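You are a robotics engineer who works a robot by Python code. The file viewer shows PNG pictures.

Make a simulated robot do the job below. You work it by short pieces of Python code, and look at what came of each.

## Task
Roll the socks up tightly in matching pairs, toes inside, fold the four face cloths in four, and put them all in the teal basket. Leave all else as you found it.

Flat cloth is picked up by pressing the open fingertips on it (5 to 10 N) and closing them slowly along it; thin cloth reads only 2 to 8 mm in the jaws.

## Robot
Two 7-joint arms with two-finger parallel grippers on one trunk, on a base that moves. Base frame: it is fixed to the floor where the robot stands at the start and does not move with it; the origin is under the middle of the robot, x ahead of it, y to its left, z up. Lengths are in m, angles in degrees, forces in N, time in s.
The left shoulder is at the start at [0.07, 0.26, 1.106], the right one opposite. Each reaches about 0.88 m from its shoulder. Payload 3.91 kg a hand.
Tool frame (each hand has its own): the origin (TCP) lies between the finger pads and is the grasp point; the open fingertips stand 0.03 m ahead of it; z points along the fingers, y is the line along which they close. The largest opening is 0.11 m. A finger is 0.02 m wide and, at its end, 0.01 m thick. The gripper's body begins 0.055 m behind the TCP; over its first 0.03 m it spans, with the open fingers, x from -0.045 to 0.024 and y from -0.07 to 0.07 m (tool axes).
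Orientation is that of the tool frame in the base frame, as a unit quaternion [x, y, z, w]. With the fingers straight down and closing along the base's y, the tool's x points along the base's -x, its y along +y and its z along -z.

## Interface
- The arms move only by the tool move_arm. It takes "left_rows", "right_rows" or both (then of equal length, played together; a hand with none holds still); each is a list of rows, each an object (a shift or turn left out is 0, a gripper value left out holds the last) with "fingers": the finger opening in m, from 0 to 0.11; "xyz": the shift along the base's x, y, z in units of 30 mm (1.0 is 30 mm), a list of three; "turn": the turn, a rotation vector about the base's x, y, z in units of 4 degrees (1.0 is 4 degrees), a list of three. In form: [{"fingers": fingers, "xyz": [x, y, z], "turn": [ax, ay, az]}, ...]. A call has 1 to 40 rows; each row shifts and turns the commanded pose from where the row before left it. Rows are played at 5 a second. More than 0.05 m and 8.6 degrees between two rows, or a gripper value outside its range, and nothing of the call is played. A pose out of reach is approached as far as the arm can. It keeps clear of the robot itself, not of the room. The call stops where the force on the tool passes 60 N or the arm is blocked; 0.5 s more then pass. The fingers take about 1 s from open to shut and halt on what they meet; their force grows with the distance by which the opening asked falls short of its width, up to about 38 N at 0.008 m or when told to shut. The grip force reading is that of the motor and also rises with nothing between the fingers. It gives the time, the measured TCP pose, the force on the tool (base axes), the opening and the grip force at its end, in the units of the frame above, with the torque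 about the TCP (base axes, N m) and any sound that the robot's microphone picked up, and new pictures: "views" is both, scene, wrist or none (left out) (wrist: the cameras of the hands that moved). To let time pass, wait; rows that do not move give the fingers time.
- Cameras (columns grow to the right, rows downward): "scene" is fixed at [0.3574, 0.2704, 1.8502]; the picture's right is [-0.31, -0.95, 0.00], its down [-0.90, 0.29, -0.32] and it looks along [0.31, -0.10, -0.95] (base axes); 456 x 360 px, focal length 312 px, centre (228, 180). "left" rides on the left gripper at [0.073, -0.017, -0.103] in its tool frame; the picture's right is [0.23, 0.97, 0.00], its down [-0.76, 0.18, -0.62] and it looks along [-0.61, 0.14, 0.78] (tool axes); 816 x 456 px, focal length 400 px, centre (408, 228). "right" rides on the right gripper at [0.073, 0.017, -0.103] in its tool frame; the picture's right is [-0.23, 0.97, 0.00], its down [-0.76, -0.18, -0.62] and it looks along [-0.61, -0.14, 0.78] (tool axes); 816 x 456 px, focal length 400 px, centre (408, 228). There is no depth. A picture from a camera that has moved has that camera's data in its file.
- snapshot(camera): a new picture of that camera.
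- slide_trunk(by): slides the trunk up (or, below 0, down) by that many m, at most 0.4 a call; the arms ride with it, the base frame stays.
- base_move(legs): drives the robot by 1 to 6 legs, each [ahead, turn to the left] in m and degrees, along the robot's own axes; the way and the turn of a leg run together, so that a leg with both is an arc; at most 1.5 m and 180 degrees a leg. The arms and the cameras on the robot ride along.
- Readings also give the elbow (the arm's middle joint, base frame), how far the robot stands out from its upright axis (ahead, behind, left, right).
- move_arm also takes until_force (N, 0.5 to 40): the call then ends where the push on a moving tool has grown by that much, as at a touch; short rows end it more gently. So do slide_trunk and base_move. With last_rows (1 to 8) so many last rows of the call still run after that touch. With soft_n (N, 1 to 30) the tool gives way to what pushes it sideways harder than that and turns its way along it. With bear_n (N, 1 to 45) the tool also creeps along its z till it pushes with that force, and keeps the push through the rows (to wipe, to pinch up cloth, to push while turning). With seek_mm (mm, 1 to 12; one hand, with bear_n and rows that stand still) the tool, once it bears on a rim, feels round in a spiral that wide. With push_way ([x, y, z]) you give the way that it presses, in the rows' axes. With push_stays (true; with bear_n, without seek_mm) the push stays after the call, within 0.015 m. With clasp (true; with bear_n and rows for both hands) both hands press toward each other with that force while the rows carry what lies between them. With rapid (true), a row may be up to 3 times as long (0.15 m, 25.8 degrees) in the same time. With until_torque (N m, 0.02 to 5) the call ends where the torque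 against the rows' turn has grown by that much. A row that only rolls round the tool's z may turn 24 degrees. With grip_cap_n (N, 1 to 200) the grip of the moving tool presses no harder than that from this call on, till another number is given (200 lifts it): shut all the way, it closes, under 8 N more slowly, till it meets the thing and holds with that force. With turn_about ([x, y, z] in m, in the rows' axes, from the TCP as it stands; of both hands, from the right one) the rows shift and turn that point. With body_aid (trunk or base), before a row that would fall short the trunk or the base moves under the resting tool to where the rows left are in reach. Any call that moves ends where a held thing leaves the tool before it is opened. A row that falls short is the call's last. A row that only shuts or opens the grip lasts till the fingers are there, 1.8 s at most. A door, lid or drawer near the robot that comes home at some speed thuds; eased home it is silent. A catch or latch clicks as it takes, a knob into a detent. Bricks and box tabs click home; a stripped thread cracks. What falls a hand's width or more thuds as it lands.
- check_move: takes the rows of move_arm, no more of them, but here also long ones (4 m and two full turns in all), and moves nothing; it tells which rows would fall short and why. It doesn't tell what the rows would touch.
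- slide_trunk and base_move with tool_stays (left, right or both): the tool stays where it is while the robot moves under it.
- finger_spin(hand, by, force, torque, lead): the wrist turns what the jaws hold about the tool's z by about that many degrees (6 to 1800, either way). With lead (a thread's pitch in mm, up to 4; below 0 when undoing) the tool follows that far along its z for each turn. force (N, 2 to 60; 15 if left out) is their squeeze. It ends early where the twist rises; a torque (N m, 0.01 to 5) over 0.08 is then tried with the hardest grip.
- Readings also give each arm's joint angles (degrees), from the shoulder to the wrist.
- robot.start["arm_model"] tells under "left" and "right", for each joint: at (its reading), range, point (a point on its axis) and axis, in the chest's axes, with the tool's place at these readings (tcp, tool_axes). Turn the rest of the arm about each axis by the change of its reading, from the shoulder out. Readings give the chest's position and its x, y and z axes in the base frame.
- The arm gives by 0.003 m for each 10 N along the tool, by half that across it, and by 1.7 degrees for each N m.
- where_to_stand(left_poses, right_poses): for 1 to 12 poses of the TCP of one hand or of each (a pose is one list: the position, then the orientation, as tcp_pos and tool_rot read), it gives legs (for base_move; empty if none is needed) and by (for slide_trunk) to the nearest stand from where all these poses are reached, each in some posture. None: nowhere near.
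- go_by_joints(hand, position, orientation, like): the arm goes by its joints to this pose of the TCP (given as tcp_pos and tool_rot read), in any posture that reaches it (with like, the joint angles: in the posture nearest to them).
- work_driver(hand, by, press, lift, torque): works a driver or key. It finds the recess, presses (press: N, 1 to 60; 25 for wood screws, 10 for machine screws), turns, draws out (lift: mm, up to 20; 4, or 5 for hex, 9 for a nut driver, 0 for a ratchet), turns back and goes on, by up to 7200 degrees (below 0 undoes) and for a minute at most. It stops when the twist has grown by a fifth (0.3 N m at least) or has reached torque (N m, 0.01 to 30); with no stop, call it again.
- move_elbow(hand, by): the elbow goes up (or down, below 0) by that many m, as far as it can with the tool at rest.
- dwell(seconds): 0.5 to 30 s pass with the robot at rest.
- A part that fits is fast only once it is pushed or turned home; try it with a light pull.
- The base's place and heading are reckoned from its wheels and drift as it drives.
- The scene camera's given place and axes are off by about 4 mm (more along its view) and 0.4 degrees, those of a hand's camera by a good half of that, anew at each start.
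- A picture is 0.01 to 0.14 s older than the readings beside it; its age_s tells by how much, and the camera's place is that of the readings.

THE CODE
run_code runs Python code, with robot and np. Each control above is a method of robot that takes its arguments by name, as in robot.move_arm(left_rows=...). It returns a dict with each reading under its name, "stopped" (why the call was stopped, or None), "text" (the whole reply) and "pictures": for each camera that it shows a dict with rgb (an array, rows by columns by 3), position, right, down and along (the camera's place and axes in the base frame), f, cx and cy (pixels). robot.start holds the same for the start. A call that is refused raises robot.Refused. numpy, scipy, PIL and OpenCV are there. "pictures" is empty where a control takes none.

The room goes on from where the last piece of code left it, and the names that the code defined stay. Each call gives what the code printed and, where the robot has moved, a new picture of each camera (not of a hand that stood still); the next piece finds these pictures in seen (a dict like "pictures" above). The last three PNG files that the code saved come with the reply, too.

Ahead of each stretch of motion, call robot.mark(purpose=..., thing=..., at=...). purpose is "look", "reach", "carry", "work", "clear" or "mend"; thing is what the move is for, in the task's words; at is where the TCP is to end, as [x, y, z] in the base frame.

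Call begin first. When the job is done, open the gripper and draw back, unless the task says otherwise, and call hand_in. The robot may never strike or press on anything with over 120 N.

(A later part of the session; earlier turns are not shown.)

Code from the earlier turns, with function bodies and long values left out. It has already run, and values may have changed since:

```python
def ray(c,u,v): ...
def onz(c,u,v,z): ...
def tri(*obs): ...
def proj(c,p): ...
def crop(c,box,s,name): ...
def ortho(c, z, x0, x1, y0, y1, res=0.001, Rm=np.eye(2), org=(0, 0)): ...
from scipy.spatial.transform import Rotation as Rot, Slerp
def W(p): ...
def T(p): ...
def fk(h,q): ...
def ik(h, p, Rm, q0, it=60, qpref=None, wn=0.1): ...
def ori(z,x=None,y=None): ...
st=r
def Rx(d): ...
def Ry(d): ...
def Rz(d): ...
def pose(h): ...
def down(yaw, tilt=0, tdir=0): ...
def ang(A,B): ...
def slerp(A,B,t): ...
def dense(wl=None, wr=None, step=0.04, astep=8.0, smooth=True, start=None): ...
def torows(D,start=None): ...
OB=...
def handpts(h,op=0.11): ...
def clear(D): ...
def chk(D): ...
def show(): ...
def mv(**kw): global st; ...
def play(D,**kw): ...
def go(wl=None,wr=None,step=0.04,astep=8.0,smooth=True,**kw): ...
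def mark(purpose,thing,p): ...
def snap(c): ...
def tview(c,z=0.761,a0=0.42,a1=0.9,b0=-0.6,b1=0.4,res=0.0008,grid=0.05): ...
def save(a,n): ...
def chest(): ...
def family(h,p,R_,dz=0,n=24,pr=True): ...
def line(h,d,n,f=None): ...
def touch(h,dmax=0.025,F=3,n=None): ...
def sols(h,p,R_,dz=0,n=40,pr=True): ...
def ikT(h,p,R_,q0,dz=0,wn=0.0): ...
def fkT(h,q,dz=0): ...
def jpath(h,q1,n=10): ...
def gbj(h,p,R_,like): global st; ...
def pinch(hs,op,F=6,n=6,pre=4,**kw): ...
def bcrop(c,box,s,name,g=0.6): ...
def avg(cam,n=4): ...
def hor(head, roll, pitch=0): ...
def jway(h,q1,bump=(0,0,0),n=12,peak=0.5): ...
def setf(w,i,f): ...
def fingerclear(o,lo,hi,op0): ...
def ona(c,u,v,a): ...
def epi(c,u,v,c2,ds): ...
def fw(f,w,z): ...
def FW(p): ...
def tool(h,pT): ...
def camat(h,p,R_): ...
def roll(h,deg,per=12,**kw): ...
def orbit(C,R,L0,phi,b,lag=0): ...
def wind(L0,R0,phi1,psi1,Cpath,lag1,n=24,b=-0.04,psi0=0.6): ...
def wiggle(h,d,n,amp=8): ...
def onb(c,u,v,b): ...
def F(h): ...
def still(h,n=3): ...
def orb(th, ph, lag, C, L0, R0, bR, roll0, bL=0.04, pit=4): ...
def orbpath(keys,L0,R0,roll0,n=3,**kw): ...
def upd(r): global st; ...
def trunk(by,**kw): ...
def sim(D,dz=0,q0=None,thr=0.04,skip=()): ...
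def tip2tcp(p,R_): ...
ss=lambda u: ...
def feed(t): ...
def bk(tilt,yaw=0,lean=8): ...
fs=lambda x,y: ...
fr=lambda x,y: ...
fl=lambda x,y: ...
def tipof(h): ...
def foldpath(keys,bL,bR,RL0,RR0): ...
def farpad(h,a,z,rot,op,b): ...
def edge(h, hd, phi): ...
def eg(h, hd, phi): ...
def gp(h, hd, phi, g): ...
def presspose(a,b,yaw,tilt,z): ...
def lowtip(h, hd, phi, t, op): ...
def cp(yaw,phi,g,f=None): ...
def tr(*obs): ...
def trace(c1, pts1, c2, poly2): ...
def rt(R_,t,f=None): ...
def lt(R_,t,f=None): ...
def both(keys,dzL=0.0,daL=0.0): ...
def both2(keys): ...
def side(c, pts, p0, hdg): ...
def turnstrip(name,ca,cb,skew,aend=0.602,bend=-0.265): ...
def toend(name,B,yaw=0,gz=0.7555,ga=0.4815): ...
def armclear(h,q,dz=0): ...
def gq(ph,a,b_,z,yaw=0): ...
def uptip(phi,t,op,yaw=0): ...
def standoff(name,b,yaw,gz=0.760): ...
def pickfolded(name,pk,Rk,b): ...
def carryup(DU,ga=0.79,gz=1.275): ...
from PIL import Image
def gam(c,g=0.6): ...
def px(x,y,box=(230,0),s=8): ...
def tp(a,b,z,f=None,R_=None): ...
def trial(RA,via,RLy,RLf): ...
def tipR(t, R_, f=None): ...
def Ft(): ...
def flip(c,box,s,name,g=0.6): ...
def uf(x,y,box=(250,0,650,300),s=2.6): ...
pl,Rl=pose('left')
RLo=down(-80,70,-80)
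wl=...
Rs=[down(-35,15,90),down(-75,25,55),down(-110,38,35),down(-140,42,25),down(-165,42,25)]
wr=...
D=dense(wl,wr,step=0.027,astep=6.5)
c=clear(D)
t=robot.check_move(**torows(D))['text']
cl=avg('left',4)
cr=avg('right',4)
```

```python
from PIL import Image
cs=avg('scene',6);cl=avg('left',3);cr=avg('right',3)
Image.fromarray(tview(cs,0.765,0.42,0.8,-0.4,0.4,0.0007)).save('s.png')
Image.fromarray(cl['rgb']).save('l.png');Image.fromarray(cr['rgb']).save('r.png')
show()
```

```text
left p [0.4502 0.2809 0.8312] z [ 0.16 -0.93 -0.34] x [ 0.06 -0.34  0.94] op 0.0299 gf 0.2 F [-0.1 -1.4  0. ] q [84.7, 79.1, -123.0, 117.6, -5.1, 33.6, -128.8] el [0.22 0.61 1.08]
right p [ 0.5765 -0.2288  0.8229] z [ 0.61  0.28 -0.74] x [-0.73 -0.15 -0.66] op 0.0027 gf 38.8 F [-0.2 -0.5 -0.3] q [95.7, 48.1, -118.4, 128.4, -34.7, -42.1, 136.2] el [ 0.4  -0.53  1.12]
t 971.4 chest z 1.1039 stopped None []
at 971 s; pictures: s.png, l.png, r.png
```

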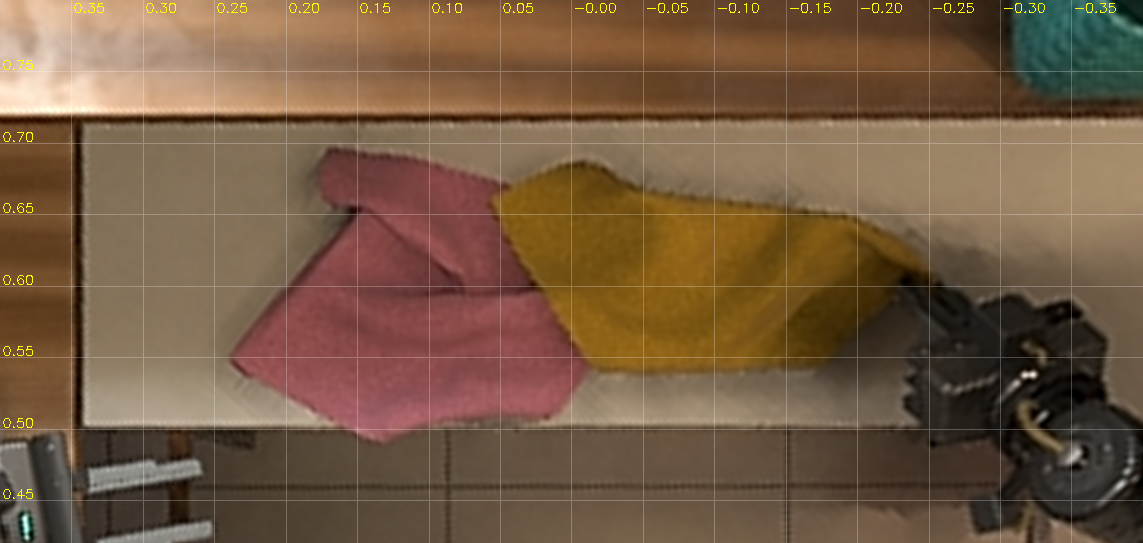

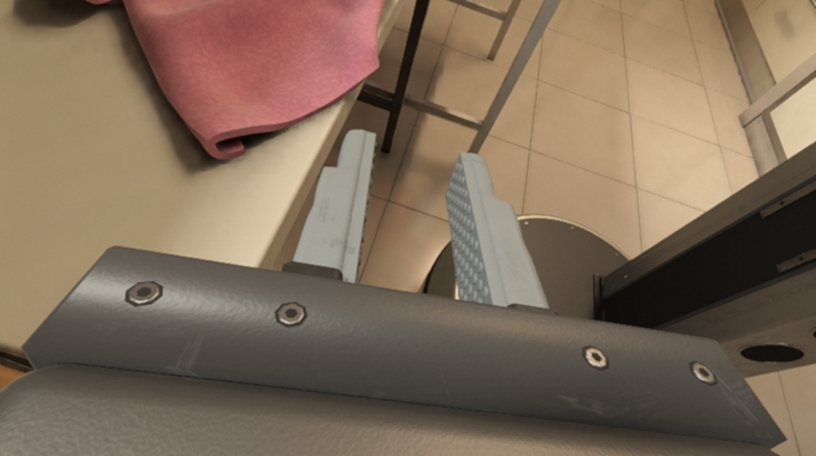

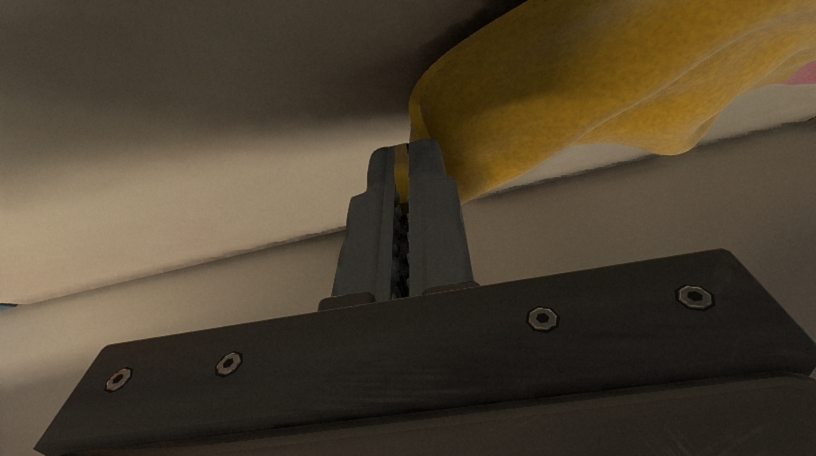

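```python
flip(cr,(330,0,816,260),2.4,'r.png',0.55)
u0,v0=proj(cs,W((0.75,0.28,0.77)));u1,v1=proj(cs,W((0.45,-0.3,0.77)));print(u0,v0,u1,v1)
Image.fromarray(tview(gam(cs,0.7),0.775,0.47,0.73,-0.26,0.26,0.0004)).save('s.png')
print(OB)
```

```text
128.4658084451162 248.7210572178145 310.9636398848189 203.68402865676035
{'table': ([0.505, -0.535, 0.738], [0.85, 0.345, 0.76]), 'shelf': ([0.628, -0.55, 1.085], [0.87, 0.48, 1.105]), 'wall': ([0.846, -2, 0], [1.2, 2, 2.5]), 'wood': ([-0.2, 0.345, 0.7], [0.86, 1.2, 0.758]), 'blue': ([0.245, -1.5, 0.7], [0.86, -0.535, 0.76]), 'bFront': ([0.641, -0.523, 1.1], [0.649, -0.182, 1.202]), 'bBack': ([0.842, -0.523, 1.1], [0.85, -0.182, 1.202]), 'bLeft': ([0.643, -0.182, 1.1], [0.85, -0.175, 1.202]), 'bRight': ([0.643, -0.525, 1.1], [0.85, -0.515, 1.202])}
at 971 s; pictures: r.png, s.png
```

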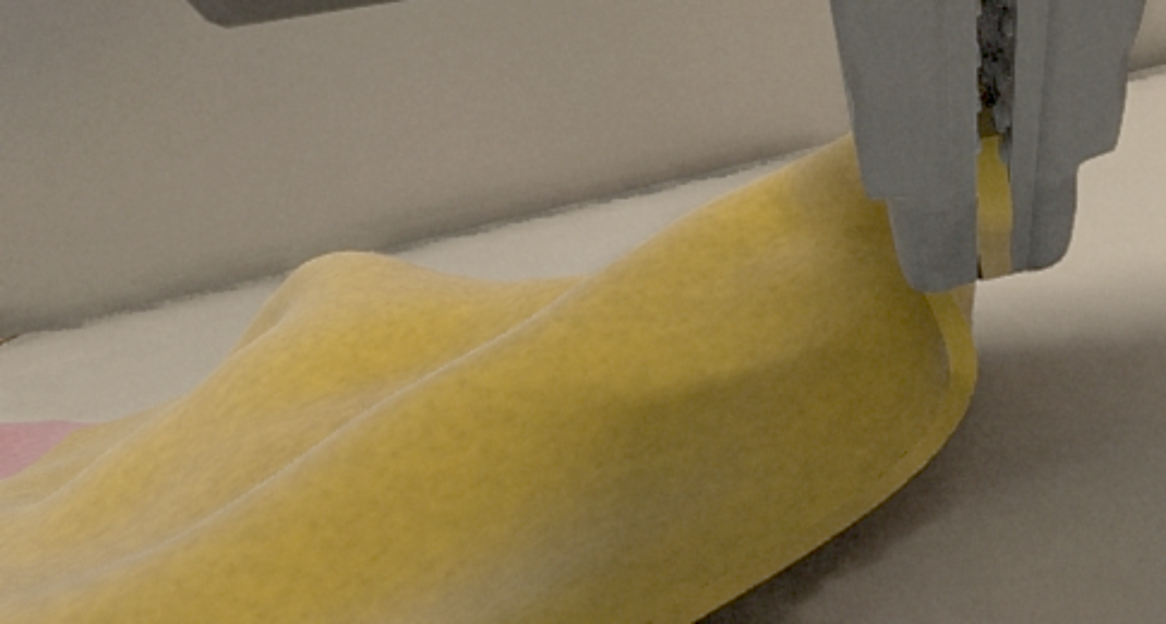

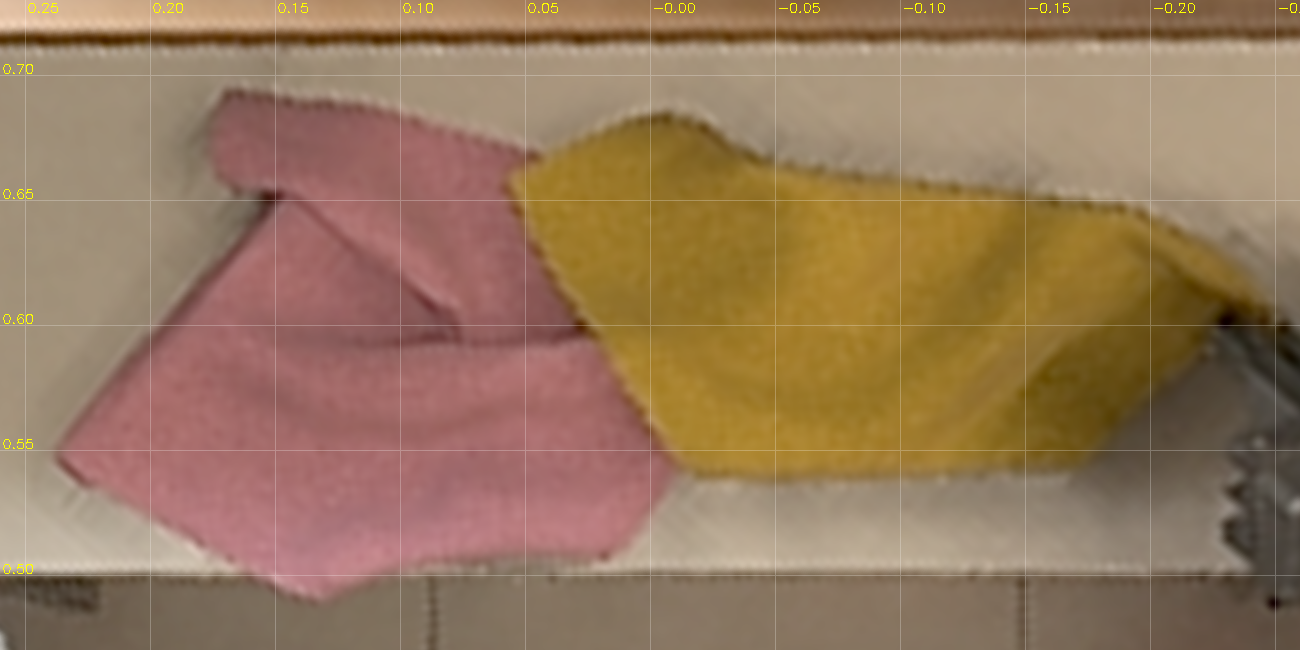

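```python
Ro=down(-25,32,-25)
pO=np.array([0.655,0.04,0.79])
w=[((0.47,0.25,0.90),slerp(pose('left')[1],Ro,0.3),0.03),(tip2tcp(pO+[-0.035,0.03,0.085],Ro),Ro,0.03)]
D=dense(w,None,step=0.03)
chk(D);sim(D)
D2=dense(w+[(tip2tcp(pO,Ro),Ro,0.03)],None,step=0.03);chk(D2);sim(D2)
```

```text
rows 11 clear {('left', 'shelf'): (0.005, 10)} | every row is in reach
left q [ 112.   19. -116.  115.  -54.  -18.  -22.] el [0.47 0.35 1.23] err 0.0 margin 8 {'shelf': (0.005, 10)}
rows 14 clear {('left', 'shelf'): (0.012, 10)} | every row is in reach
left q [ 101.   13. -119.  102.  -47.  -23.  -30.] el [0.5  0.31 1.16] err 0.0 margin 8 {'shelf': (0.012, 10), 'table': (0.025, 13)}
at 971 s; pictures: scene
```

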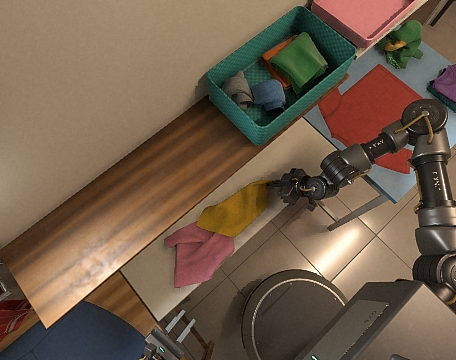

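```python
for yaw,tilt,td in[(-25,42,-25),(-25,40,-40),(-35,42,-35),(-20,45,-20)]:
    Ro=down(yaw,tilt,td)
    w=[((0.47,0.25,0.885),slerp(pose('left')[1],Ro,0.3),0.03),(tip2tcp(pO+[-0.045,0.03,0.06],Ro),Ro,0.03)]
    D2=dense(w+[(tip2tcp(pO,Ro),Ro,0.03)],None,step=0.03);print(yaw,tilt,td);print(clear(D2));sim(D2)
```

```text
-25 42 -25
{}
left q [  99.   16. -121.  109.  -39.  -37.  -32.] el [0.5  0.33 1.15] err 0.0 margin 7 {'table': (0.027, 12)}
-25 40 -40
{}
left q [  96.   23. -117.  106.  -33.  -26.  -42.] el [0.49 0.37 1.13] err 0.0 margin 11 {'shelf': (0.037, 12), 'table': (0.026, 12)}
-35 42 -35
{}
left q [  96.   22. -118.  108.  -33.  -32.  -51.] el [0.49 0.37 1.13] err 0.0 margin 10 {'table': (0.027, 12)}
-20 45 -20
{}
left q [ 101.   12. -125.  110.  -40.  -43.  -22.] el [0.5  0.3  1.16] err 0.0 margin 6 {'table': (0.027, 12)}
at 971 s; pictures: none, as the robot has not moved
```

```python
Ro=down(-28,40,-35)
w=[((0.47,0.25,0.885),slerp(pose('left')[1],Ro,0.3),0.03),(tip2tcp(pO+[-0.045,0.03,0.06],Ro),Ro,0.03)]
D=dense(w,None,step=0.03);print(clear(D));sim(D)
mark('reach','yellow face cloth',tip2tcp(pO,Ro));play(D);show()
cl=avg('left',3);cs=avg('scene',4)
bcrop(cl,(0,0,816,456),1.6,'l.png',0.7)
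```

```text
{}
left q [ 106.   27. -117.  121.  -42.  -30.  -32.] el [0.47 0.39 1.19] err 0.0 margin 10 {}
  > ["left joints allow a turn about the tool's z of: [140.0, -200.0]"]
left p [0.6015 0.0769 0.8795] z [ 0.53 -0.37 -0.77] x [ 0.69 -0.34  0.64] op 0.0299 gf 0.0 F [0.9 0.3 0.8] q [106.6, 26.2, -117.0, 121.1, -42.2, -29.8, -32.0] el [0.47 0.39 1.19]
right p [ 0.5766 -0.229   0.8223] z [ 0.61  0.28 -0.74] x [-0.73 -0.15 -0.66] op 0.0027 gf 37.9 F [ 0.6 -0.9 -0.4] q [95.9, 48.1, -118.3, 128.5, -34.9, -42.0, 136.5] el [ 0.4  -0.53  1.12]
t 973.9 chest z 1.1022 stopped None []
at 974 s; pictures: scene, left, l.png
```

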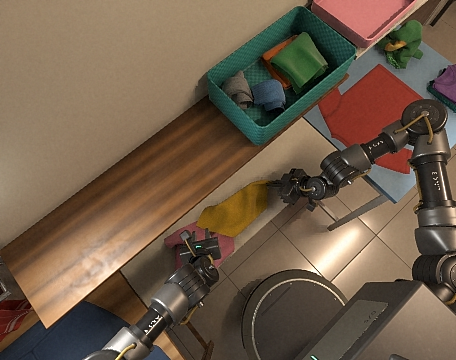

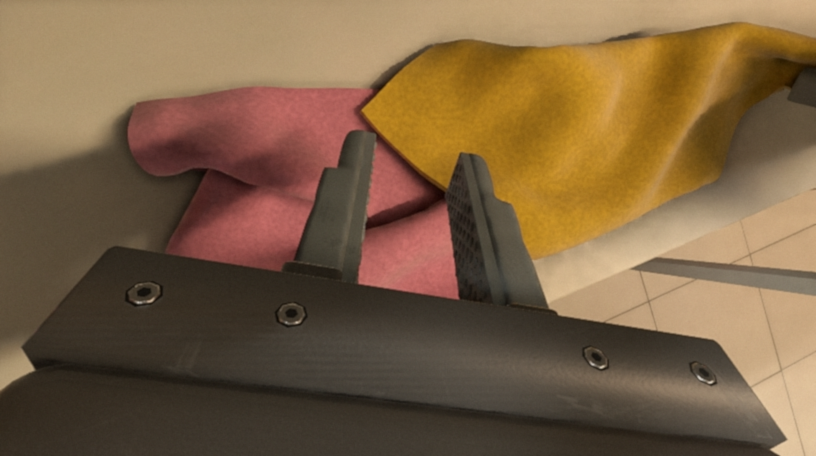

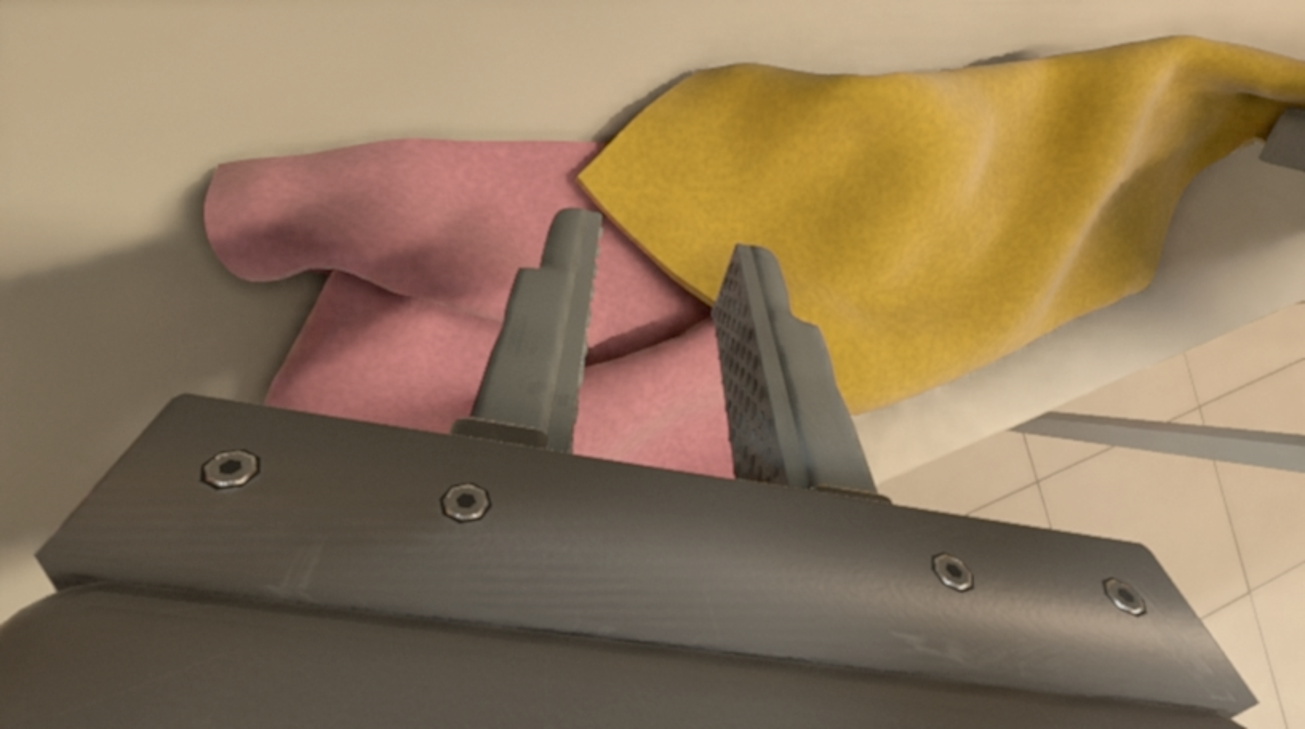

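```python
def sp(a,b,z): return tuple(proj(cs,W((a,b,z))))
print('O',tr((cl,361,112),(cs,*sp(0.661,0.057,0.775))))
print('pink back corner',tr((cl,136,102),(cs,*sp(0.694,0.171,0.775))))
print('lump',tr((cl,465,40),(cs,*sp(0.685,-0.008,0.775))))
print('hem/crease',tr((cl,445,193),(cs,*sp(0.598,0.027,0.775))))
print('hem kink',tr((cl,432,44),(cs,*sp(0.683,0.005,0.775))))
print('front fold right',tr((cl,722,178),(cs,*sp(0.543,-0.172,0.775))))
print(tr((cl,738,23),(cs,*sp(0.647,-0.195,0.775))))
```

```text
O (array([0.6662, 0.0557, 0.7476]), [0.0005, 0.0005])
pink back corner (array([0.6955, 0.1705, 0.7724]), [0.0011, 0.0011])
lump (array([ 0.6801, -0.0069,  0.7884]), [0.0017, 0.0017])
hem/crease (array([0.5993, 0.0263, 0.7672]), [0.0003, 0.0003])
hem kink (array([0.6851, 0.0052, 0.772 ]), [0.0015, 0.0015])
front fold right (array([ 0.5435, -0.1727,  0.7727]), [0.0004, 0.0004])
(array([ 0.6418, -0.1886,  0.7976]), [0.0007, 0.0007])
at 974 s; pictures: none, as the robot has not moved
```

```python
for nm,uv in [('O',(361,112)),('kink',(432,44)),('hem2',(445,193)),('hem1',(400,157))]:
    print(nm,[T(onz(cl,*uv,z)).round(4) for z in(0.765,0.772,0.78)])
Image.fromarray(tview(gam(cl,0.7),0.77,0.55,0.74,-0.12,0.2,0.0003,0.02)).save('l.png')
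```

```text
O [array([0.6616, 0.059 , 0.765 ]), array([0.6599, 0.0603, 0.772 ]), array([0.6581, 0.0619, 0.78  ])]
kink [array([0.6891, 0.0026, 0.765 ]), array([0.6867, 0.0056, 0.772 ]), array([0.6839, 0.009 , 0.78  ])]
hem2 [array([0.5995, 0.0254, 0.765 ]), array([0.5997, 0.0277, 0.772 ]), array([0.5999, 0.0304, 0.78  ])]
hem1 [array([0.6292, 0.0453, 0.765 ]), array([0.6286, 0.047 , 0.772 ]), array([0.6278, 0.049 , 0.78  ])]
at 974 s; pictures: l.png
```

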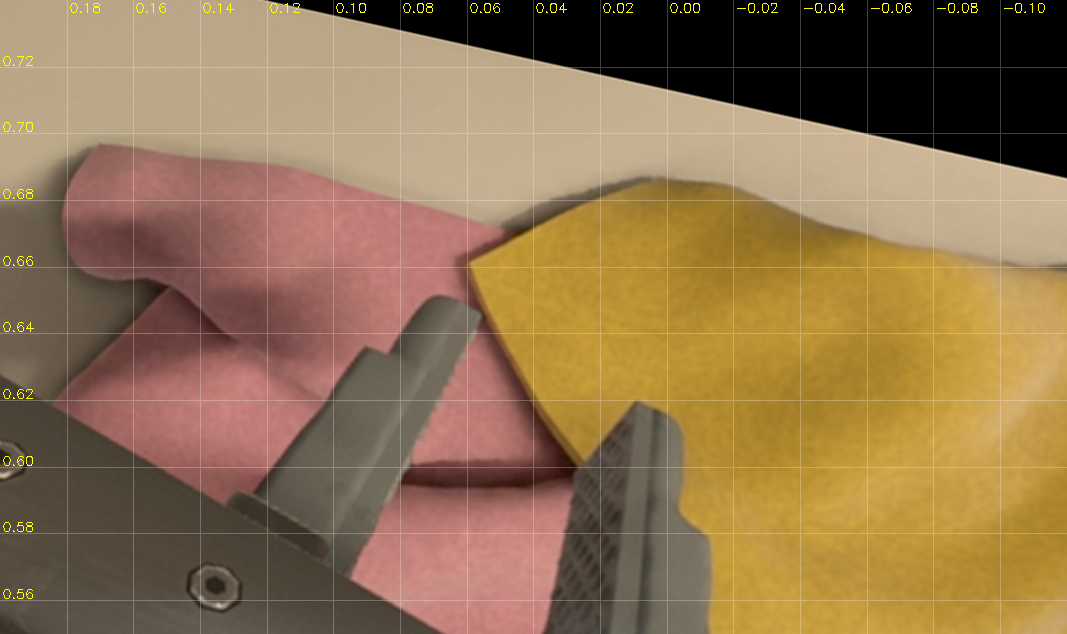

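```python
Ro=down(-21,38,-21);pO=np.array([0.6525,0.0343,0.772])
w=[(tip2tcp(pO+[-0.008,0.004,0.028],Ro),Ro,0.03),(tip2tcp(pO+[0,0,0.008],Ro),Ro,0.03)]
D=dense(w,None,step=0.02);print(clear(D));sim(D)
mark('reach','yellow face cloth',tip2tcp(pO,Ro));play(D)
touch('left',0.02,F=2);print(tipof('left'),T(st['left_wrist_force']))
bcrop(avg('left',2),(200,0,650,300),2.4,'l0.png',0.7)
```

```text
{}
left q [  99.   12. -120.  106.  -46.  -34.  -24.] el [0.5  0.3  1.15] err 0.0 margin 26 {'table': (0.016, 4)}
  > ["left joints allow a turn about the tool's z of: [160.0, -210.0]"]
  > ["left joints allow a turn about the tool's z of: [160.0, -220.0]", "stopped in row 9 (left hand): the force on the tool changed by as much as was asked; the commanded pose now lies on the row's line, as far along as the tool got"]
[0.6517 0.0344 0.7671] [1.4861 0.6644 2.5   ]
at 978 s; pictures: scene, left, l0.png
```

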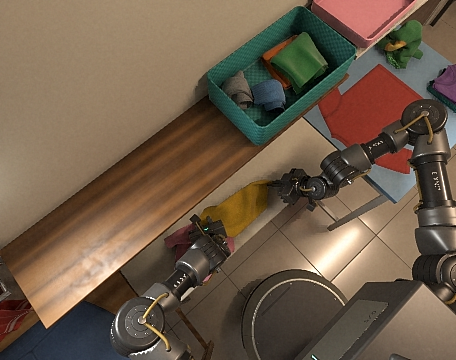

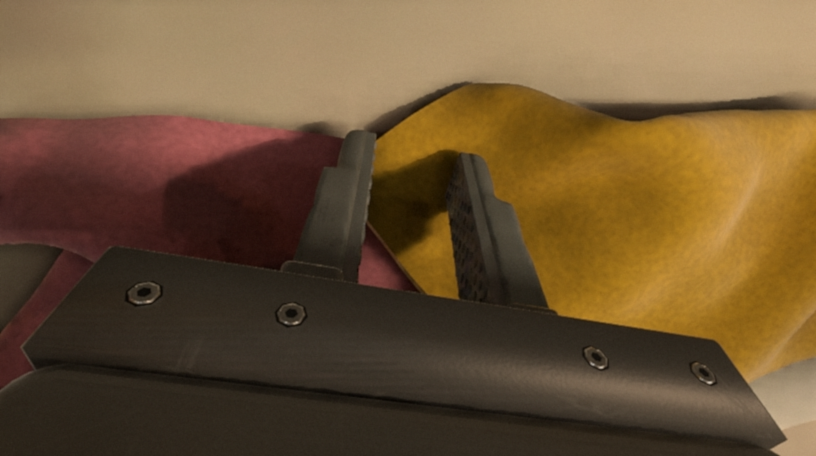

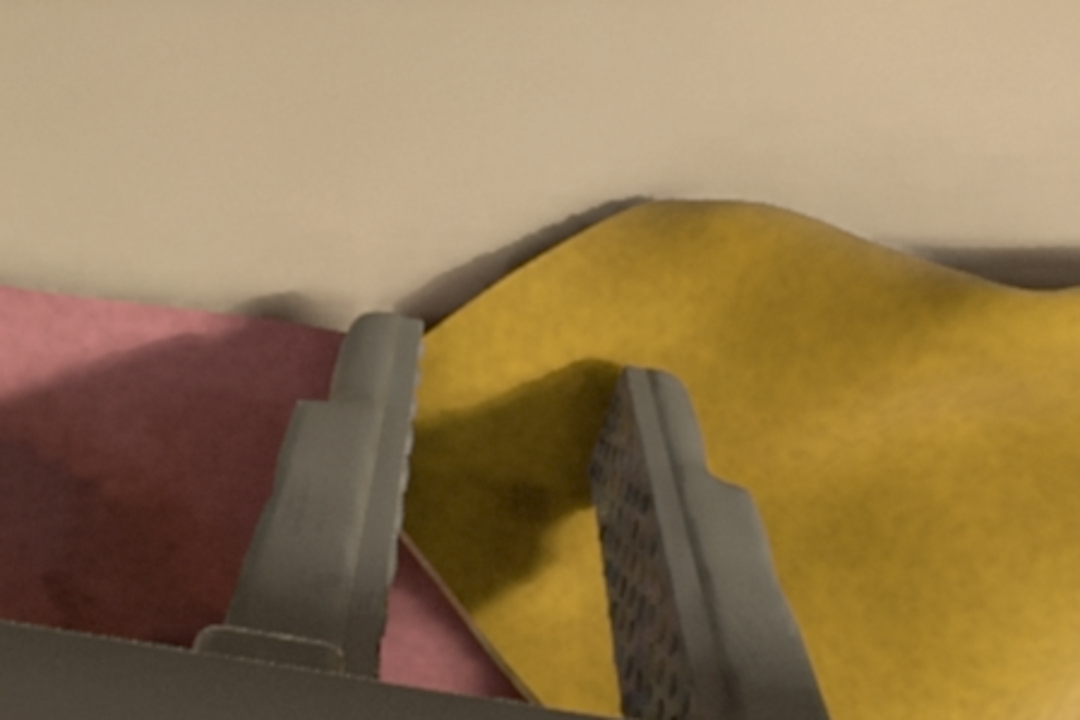

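```python
mark('work','yellow face cloth',pose('left')[0])
pinch(('left',),0.03,F=4.5,n=5,pre=2);show()
bcrop(avg('left',2),(200,0,650,300),2.4,'l0.png',0.7)
```

```text
> ["left joints allow a turn about the tool's z of: [160.0, -220.0]"]
left p [0.6419 0.0382 0.7962] z [ 0.58 -0.22 -0.79] x [ 0.74 -0.28  0.62] op 0.0 gf 29.8 F [1.  0.9 4.6] q [97.5, 12.2, -120.7, 104.8, -44.6, -35.2, -25.2] el [0.5  0.3  1.14]
right p [ 0.5764 -0.2289  0.8223] z [ 0.61  0.28 -0.74] x [-0.73 -0.15 -0.66] op 0.0027 gf 37.7 F [ 0.  -0.2 -0.2] q [95.9, 48.1, -118.4, 128.5, -34.9, -42.1, 136.4] el [ 0.4  -0.53  1.12]
t 980.4 chest z 1.1024 stopped None []
at 980 s; pictures: scene, left, l0.png
```

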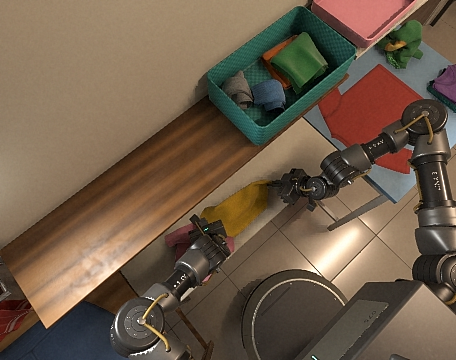

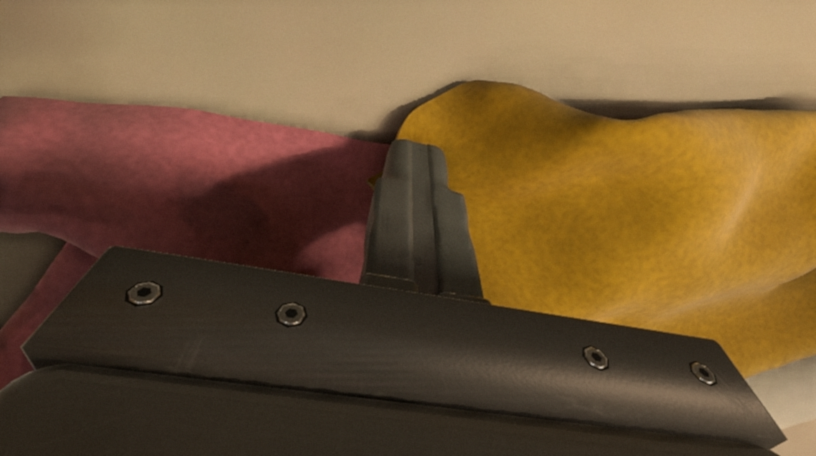

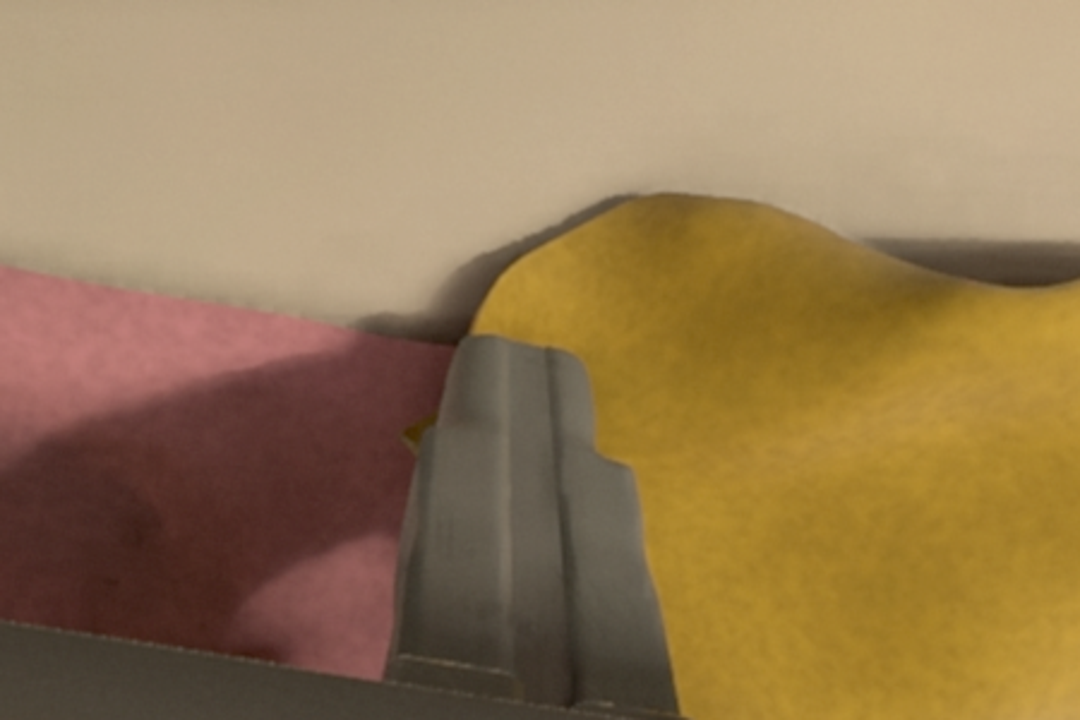

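```python
mark('mend','yellow face cloth',pose('left')[0]+[0,-0.01,0.015])
mv(left_rows=line('left',(0,0,0.012),1,0.0)+line('left',(-0.003,-0.010,0.003),1,0.03)+[{}]);show()
cl=avg('left',2);bcrop(cl,(200,0,650,300),2.4,'l0.png',0.7)
Image.fromarray(tview(gam(cl,0.7),0.767,0.58,0.72,-0.06,0.12,0.0002,0.02)).save('l.png')
```

```text
> ["left joints allow a turn about the tool's z of: [160.0, -210.0]"]
left p [0.6391 0.0281 0.8099] z [ 0.58 -0.22 -0.79] x [ 0.74 -0.28  0.62] op 0.0299 gf 0.1 F [1.  0.3 0.8] q [98.9, 11.0, -119.3, 105.4, -47.3, -34.4, -22.4] el [0.5  0.29 1.15]
right p [ 0.5766 -0.2294  0.8221] z [ 0.61  0.28 -0.74] x [-0.73 -0.15 -0.66] op 0.0027 gf 38.1 F [-0.  -0.3 -0.1] q [95.9, 48.1, -118.4, 128.5, -34.9, -42.0, 136.4] el [ 0.4  -0.53  1.12]
t 981.2 chest z 1.1024 stopped None []
at 981 s; pictures: scene, left, l0.png, l.png
```

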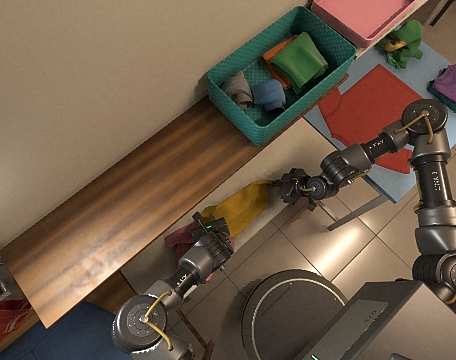

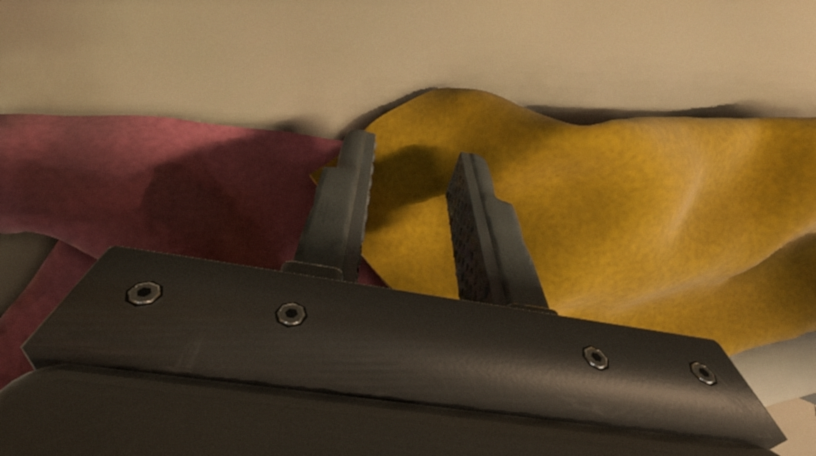

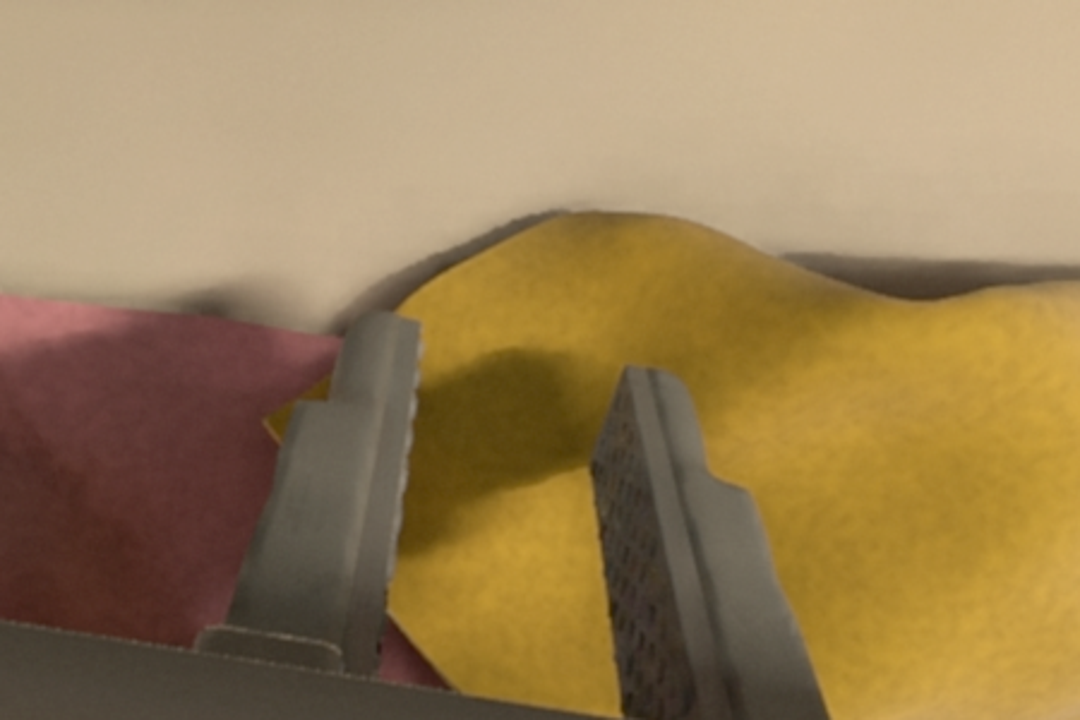

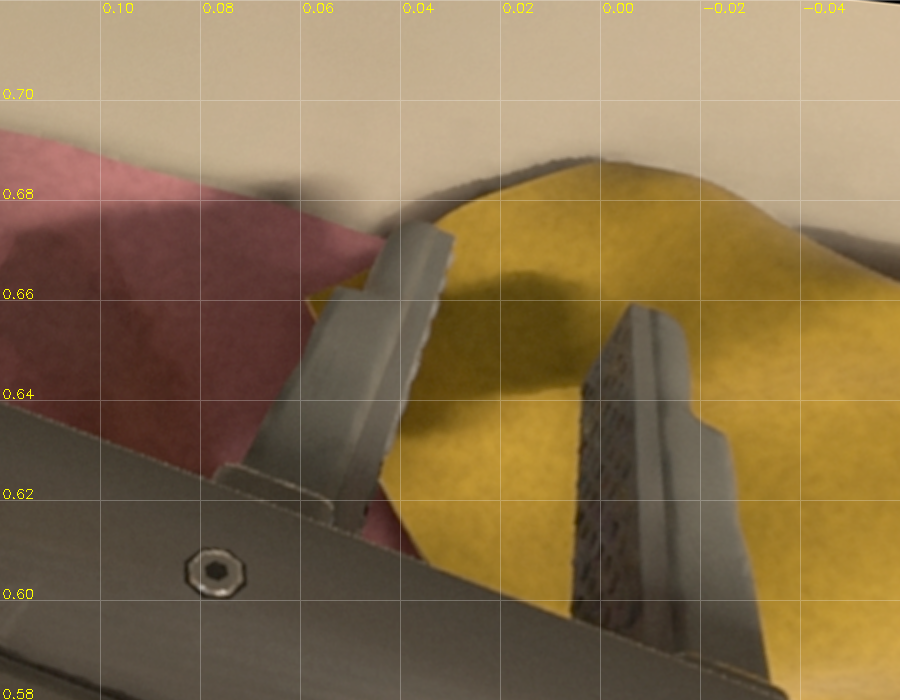

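```python
print([k for k in st if k.startswith('left_')])
F0=np.array(st['left_wrist_force']);M0=np.array(st[[k for k in st if k.startswith('left_') and 'torque' in k][0]])
TK=[k for k in st if k.startswith('left_') and 'torque' in k][0][5:]
def bal(h,F0,M0):
    p,R_=pose(h);F=T(np.array(st[h+'_wrist_force'])-F0);M=T(np.array(st[h+'_'+TK])-M0)
    r0=R_@np.array([-0.01,0,0.03]);M2=M-np.cross(r0,F);y=R_[:,1];ax=np.cross(y,[0,0,1.]);ax/=np.linalg.norm(ax)
    print('F',F.round(2),'M',M.round(3),'load offset along +y',round(float(M2@ax/F[2]),4))
ax=Rz(-21)@np.array([1.,0,0])
Ro2=Rot.from_rotvec(np.radians(1.5)*ax).as_matrix()@Ro
print('y axis',Ro2[:,1])
pO=np.array([0.652,0.0315,0.7675])
mark('reach','yellow face cloth',tip2tcp(pO,Ro2))
go([(tip2tcp(pO+[0,0,0.002],Ro2),Ro2,0.03)],None,step=0.008)
mv(left_rows=[{}]*5,bear_n=7,push_way=[0,0,-1]);print(tipof('left'));bal('left',F0,M0)
```

```text
['left_tcp_pos', 'left_tool_rot', 'left_wrist_force', 'left_moment', 'left_opening', 'left_finger_force', 'left_joint angles', 'left_elbow', 'left_mean force']
Traceback (most recent call last):
  File "code364", line 2, in <module>
    F0=np.array(st['left_wrist_force']);M0=np.array(st[[k for k in st if k.startswith('left_') and 'torque' in k][0]])
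                                                       ~~~~~~~~~~~~~~~~~~~~~~~~~~~~~~~~~~~~~~~~~~~~~~~~~~~~~~~~~~^^^
IndexError: list index out of range
at 981 s; pictures: none, as the robot has not moved
```

```python
F0=np.array(st['left_wrist_force']);M0=np.array(st['left_moment'])
def bal(h,F0,M0):
    p,R_=pose(h);F=T(np.array(st[h+'_wrist_force'])-F0);M=T(np.array(st[h+'_moment'])-M0)
    r0=R_@np.array([-0.01,0,0.03]);M2=M-np.cross(r0,F);y=R_[:,1];ax=np.cross(y,[0,0,1.]);ax/=np.linalg.norm(ax)
    print('F',F.round(2),'M',M.round(3),'load offset along +y',round(float(M2@ax/F[2]),4))
ax=Rz(-21)@np.array([1.,0,0])
Ro2=Rot.from_rotvec(np.radians(1.5)*ax).as_matrix()@Ro
print('y axis',Ro2[:,1])
assert Ro2[2,1]<0
pO=np.array([0.652,0.0315,0.7675])
mark('reach','yellow face cloth',tip2tcp(pO,Ro2))
go([(tip2tcp(pO+[0,0,0.002],Ro2),Ro2,0.03)],None,step=0.008)
mv(left_rows=[{}]*5,bear_n=7,push_way=[0,0,-1]);print(tipof('left'));bal('left',F0,M0)
```

```text
y axis [-0.3582 -0.9333 -0.0262]
  > ["left joints allow a turn about the tool's z of: [160.0, -210.0]"]
  > ["left joints allow a turn about the tool's z of: [160.0, -220.0]"]
[0.652  0.0316 0.7666]
F [0.03 0.32 3.9 ] M [-0.065 -0.048  0.   ] load offset along +y 0.0142
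at 983 s; pictures: scene, left
```

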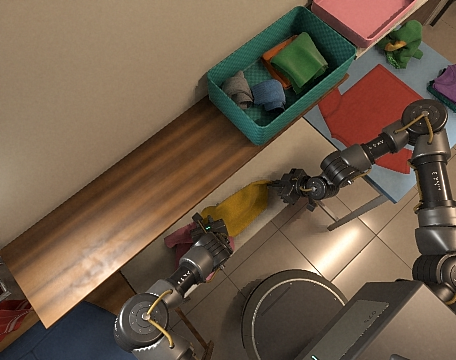

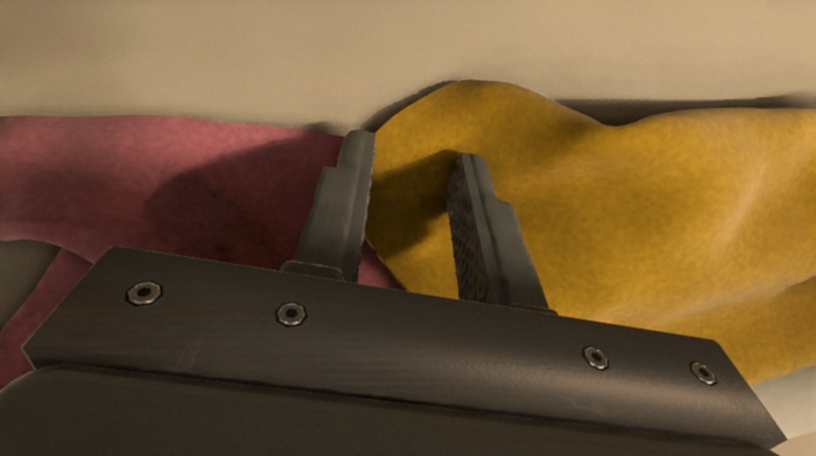

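```python
mark('work','yellow face cloth',pose('left')[0])
tv=[float(x) for x in W(ax*(-0.5/4))]
mv(left_rows=[{'turn':tv},{},{},{},{}],bear_n=8,push_way=[0,0,-1]);print(tipof('left'));bal('left',F0,M0)
```

```text
> ["left joints allow a turn about the tool's z of: [160.0, -220.0]"]
[0.6521 0.0315 0.766 ]
F [-0.42  0.29  6.8 ] M [-0.054 -0.075  0.02 ] load offset along +y 0.0047
at 984 s; pictures: scene
```

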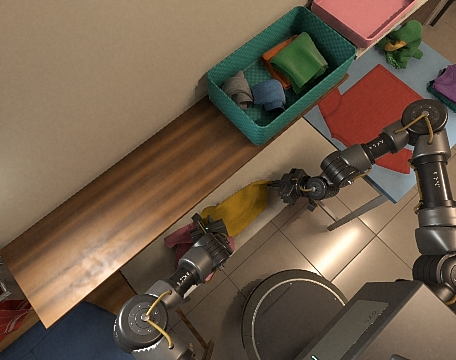

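```python
pinch(('left',),0.03,F=7.5,n=6,pre=0);show()
bcrop(avg('left',2),(200,0,650,300),2.4,'l0.png',0.7)
```

```text
> ["left joints allow a turn about the tool's z of: [160.0, -220.0]"]
left p [0.6418 0.0348 0.7967] z [ 0.58 -0.21 -0.79] x [ 0.73 -0.29  0.62] op 0.0082 gf 16.9 F [0.9 0.7 7.7] q [97.5, 11.0, -120.3, 104.3, -46.6, -35.7, -24.5] el [0.5  0.29 1.14]
right p [ 0.576  -0.229   0.8226] z [ 0.61  0.28 -0.74] x [-0.73 -0.15 -0.66] op 0.0027 gf 37.8 F [ 0.  -0.2 -0.3] q [95.9, 48.1, -118.4, 128.5, -34.9, -42.0, 136.4] el [ 0.4  -0.53  1.12]
t 991.8 chest z 1.1024 stopped None []
at 992 s; pictures: scene, left, l0.png
```

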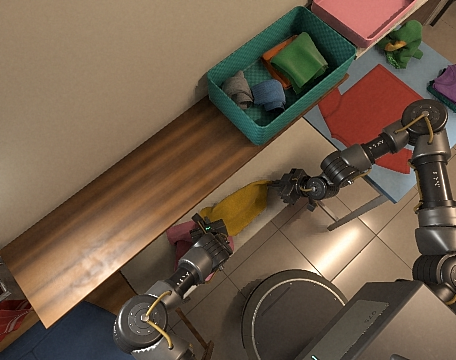

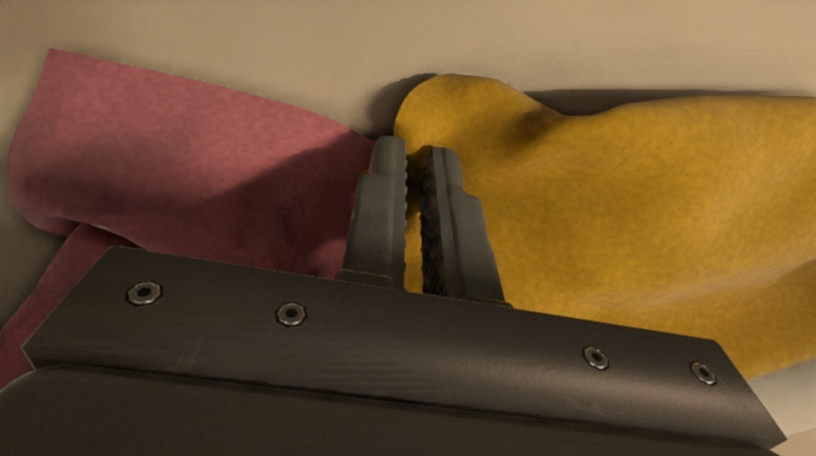

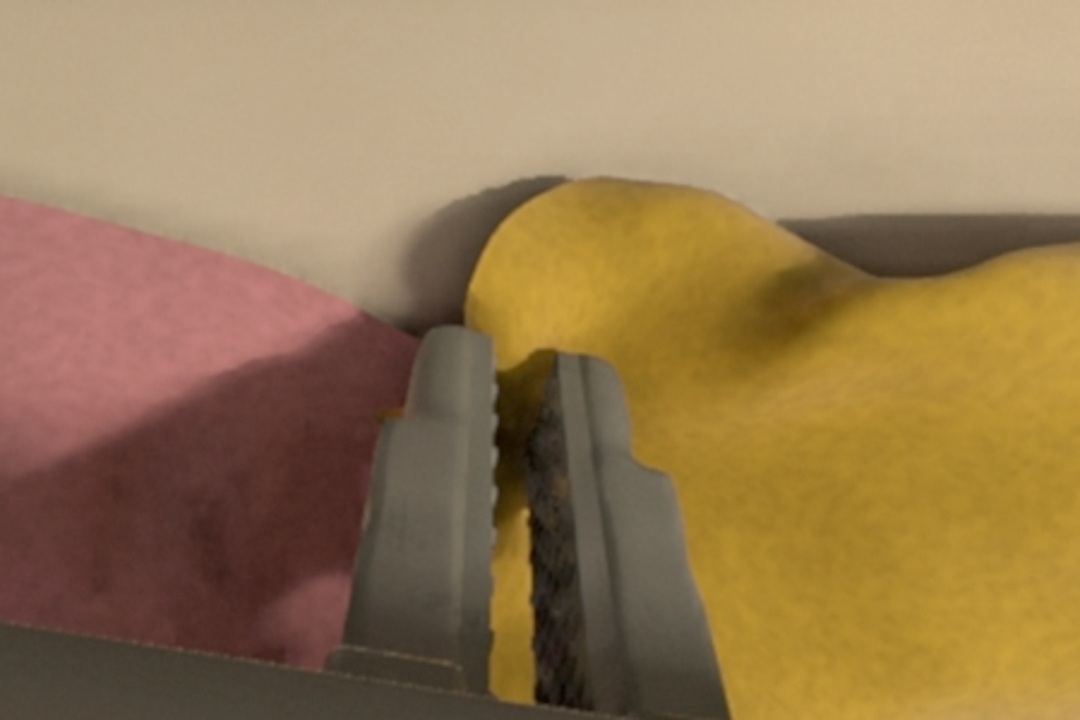

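```python
mv(left_rows=[{'fingers':0.0}]);print(st['left_opening'],st['left_finger_force'])
mv(left_rows=line('left',(0,0,0.018),3,0.0));show()
bcrop(avg('left',2),(200,0,650,300),2.4,'l0.png',0.7)
flip(avg('right',2),(330,0,816,260),2.4,'r.png',0.55)
```

```text
> ["left joints allow a turn about the tool's z of: [160.0, -220.0]"]
0.0082 16.4
  > ["left joints allow a turn about the tool's z of: [160.0, -210.0]"]
left p [0.6419 0.0348 0.8124] z [ 0.58 -0.2  -0.79] x [ 0.73 -0.3   0.61] op 0.0071 gf 11.0 F [1.2 0.7 0.8] q [99.3, 11.2, -119.2, 105.3, -48.6, -34.1, -23.0] el [0.5  0.3  1.15]
right p [ 0.5766 -0.229   0.8224] z [ 0.61  0.28 -0.74] x [-0.73 -0.15 -0.66] op 0.0027 gf 38.3 F [ 0.  -0.2 -0.3] q [95.9, 48.1, -118.3, 128.5, -34.9, -42.0, 136.4] el [ 0.4  -0.53  1.12]
t 993.1 chest z 1.1024 stopped None []
at 993 s; pictures: scene, left, l0.png, r.png
```

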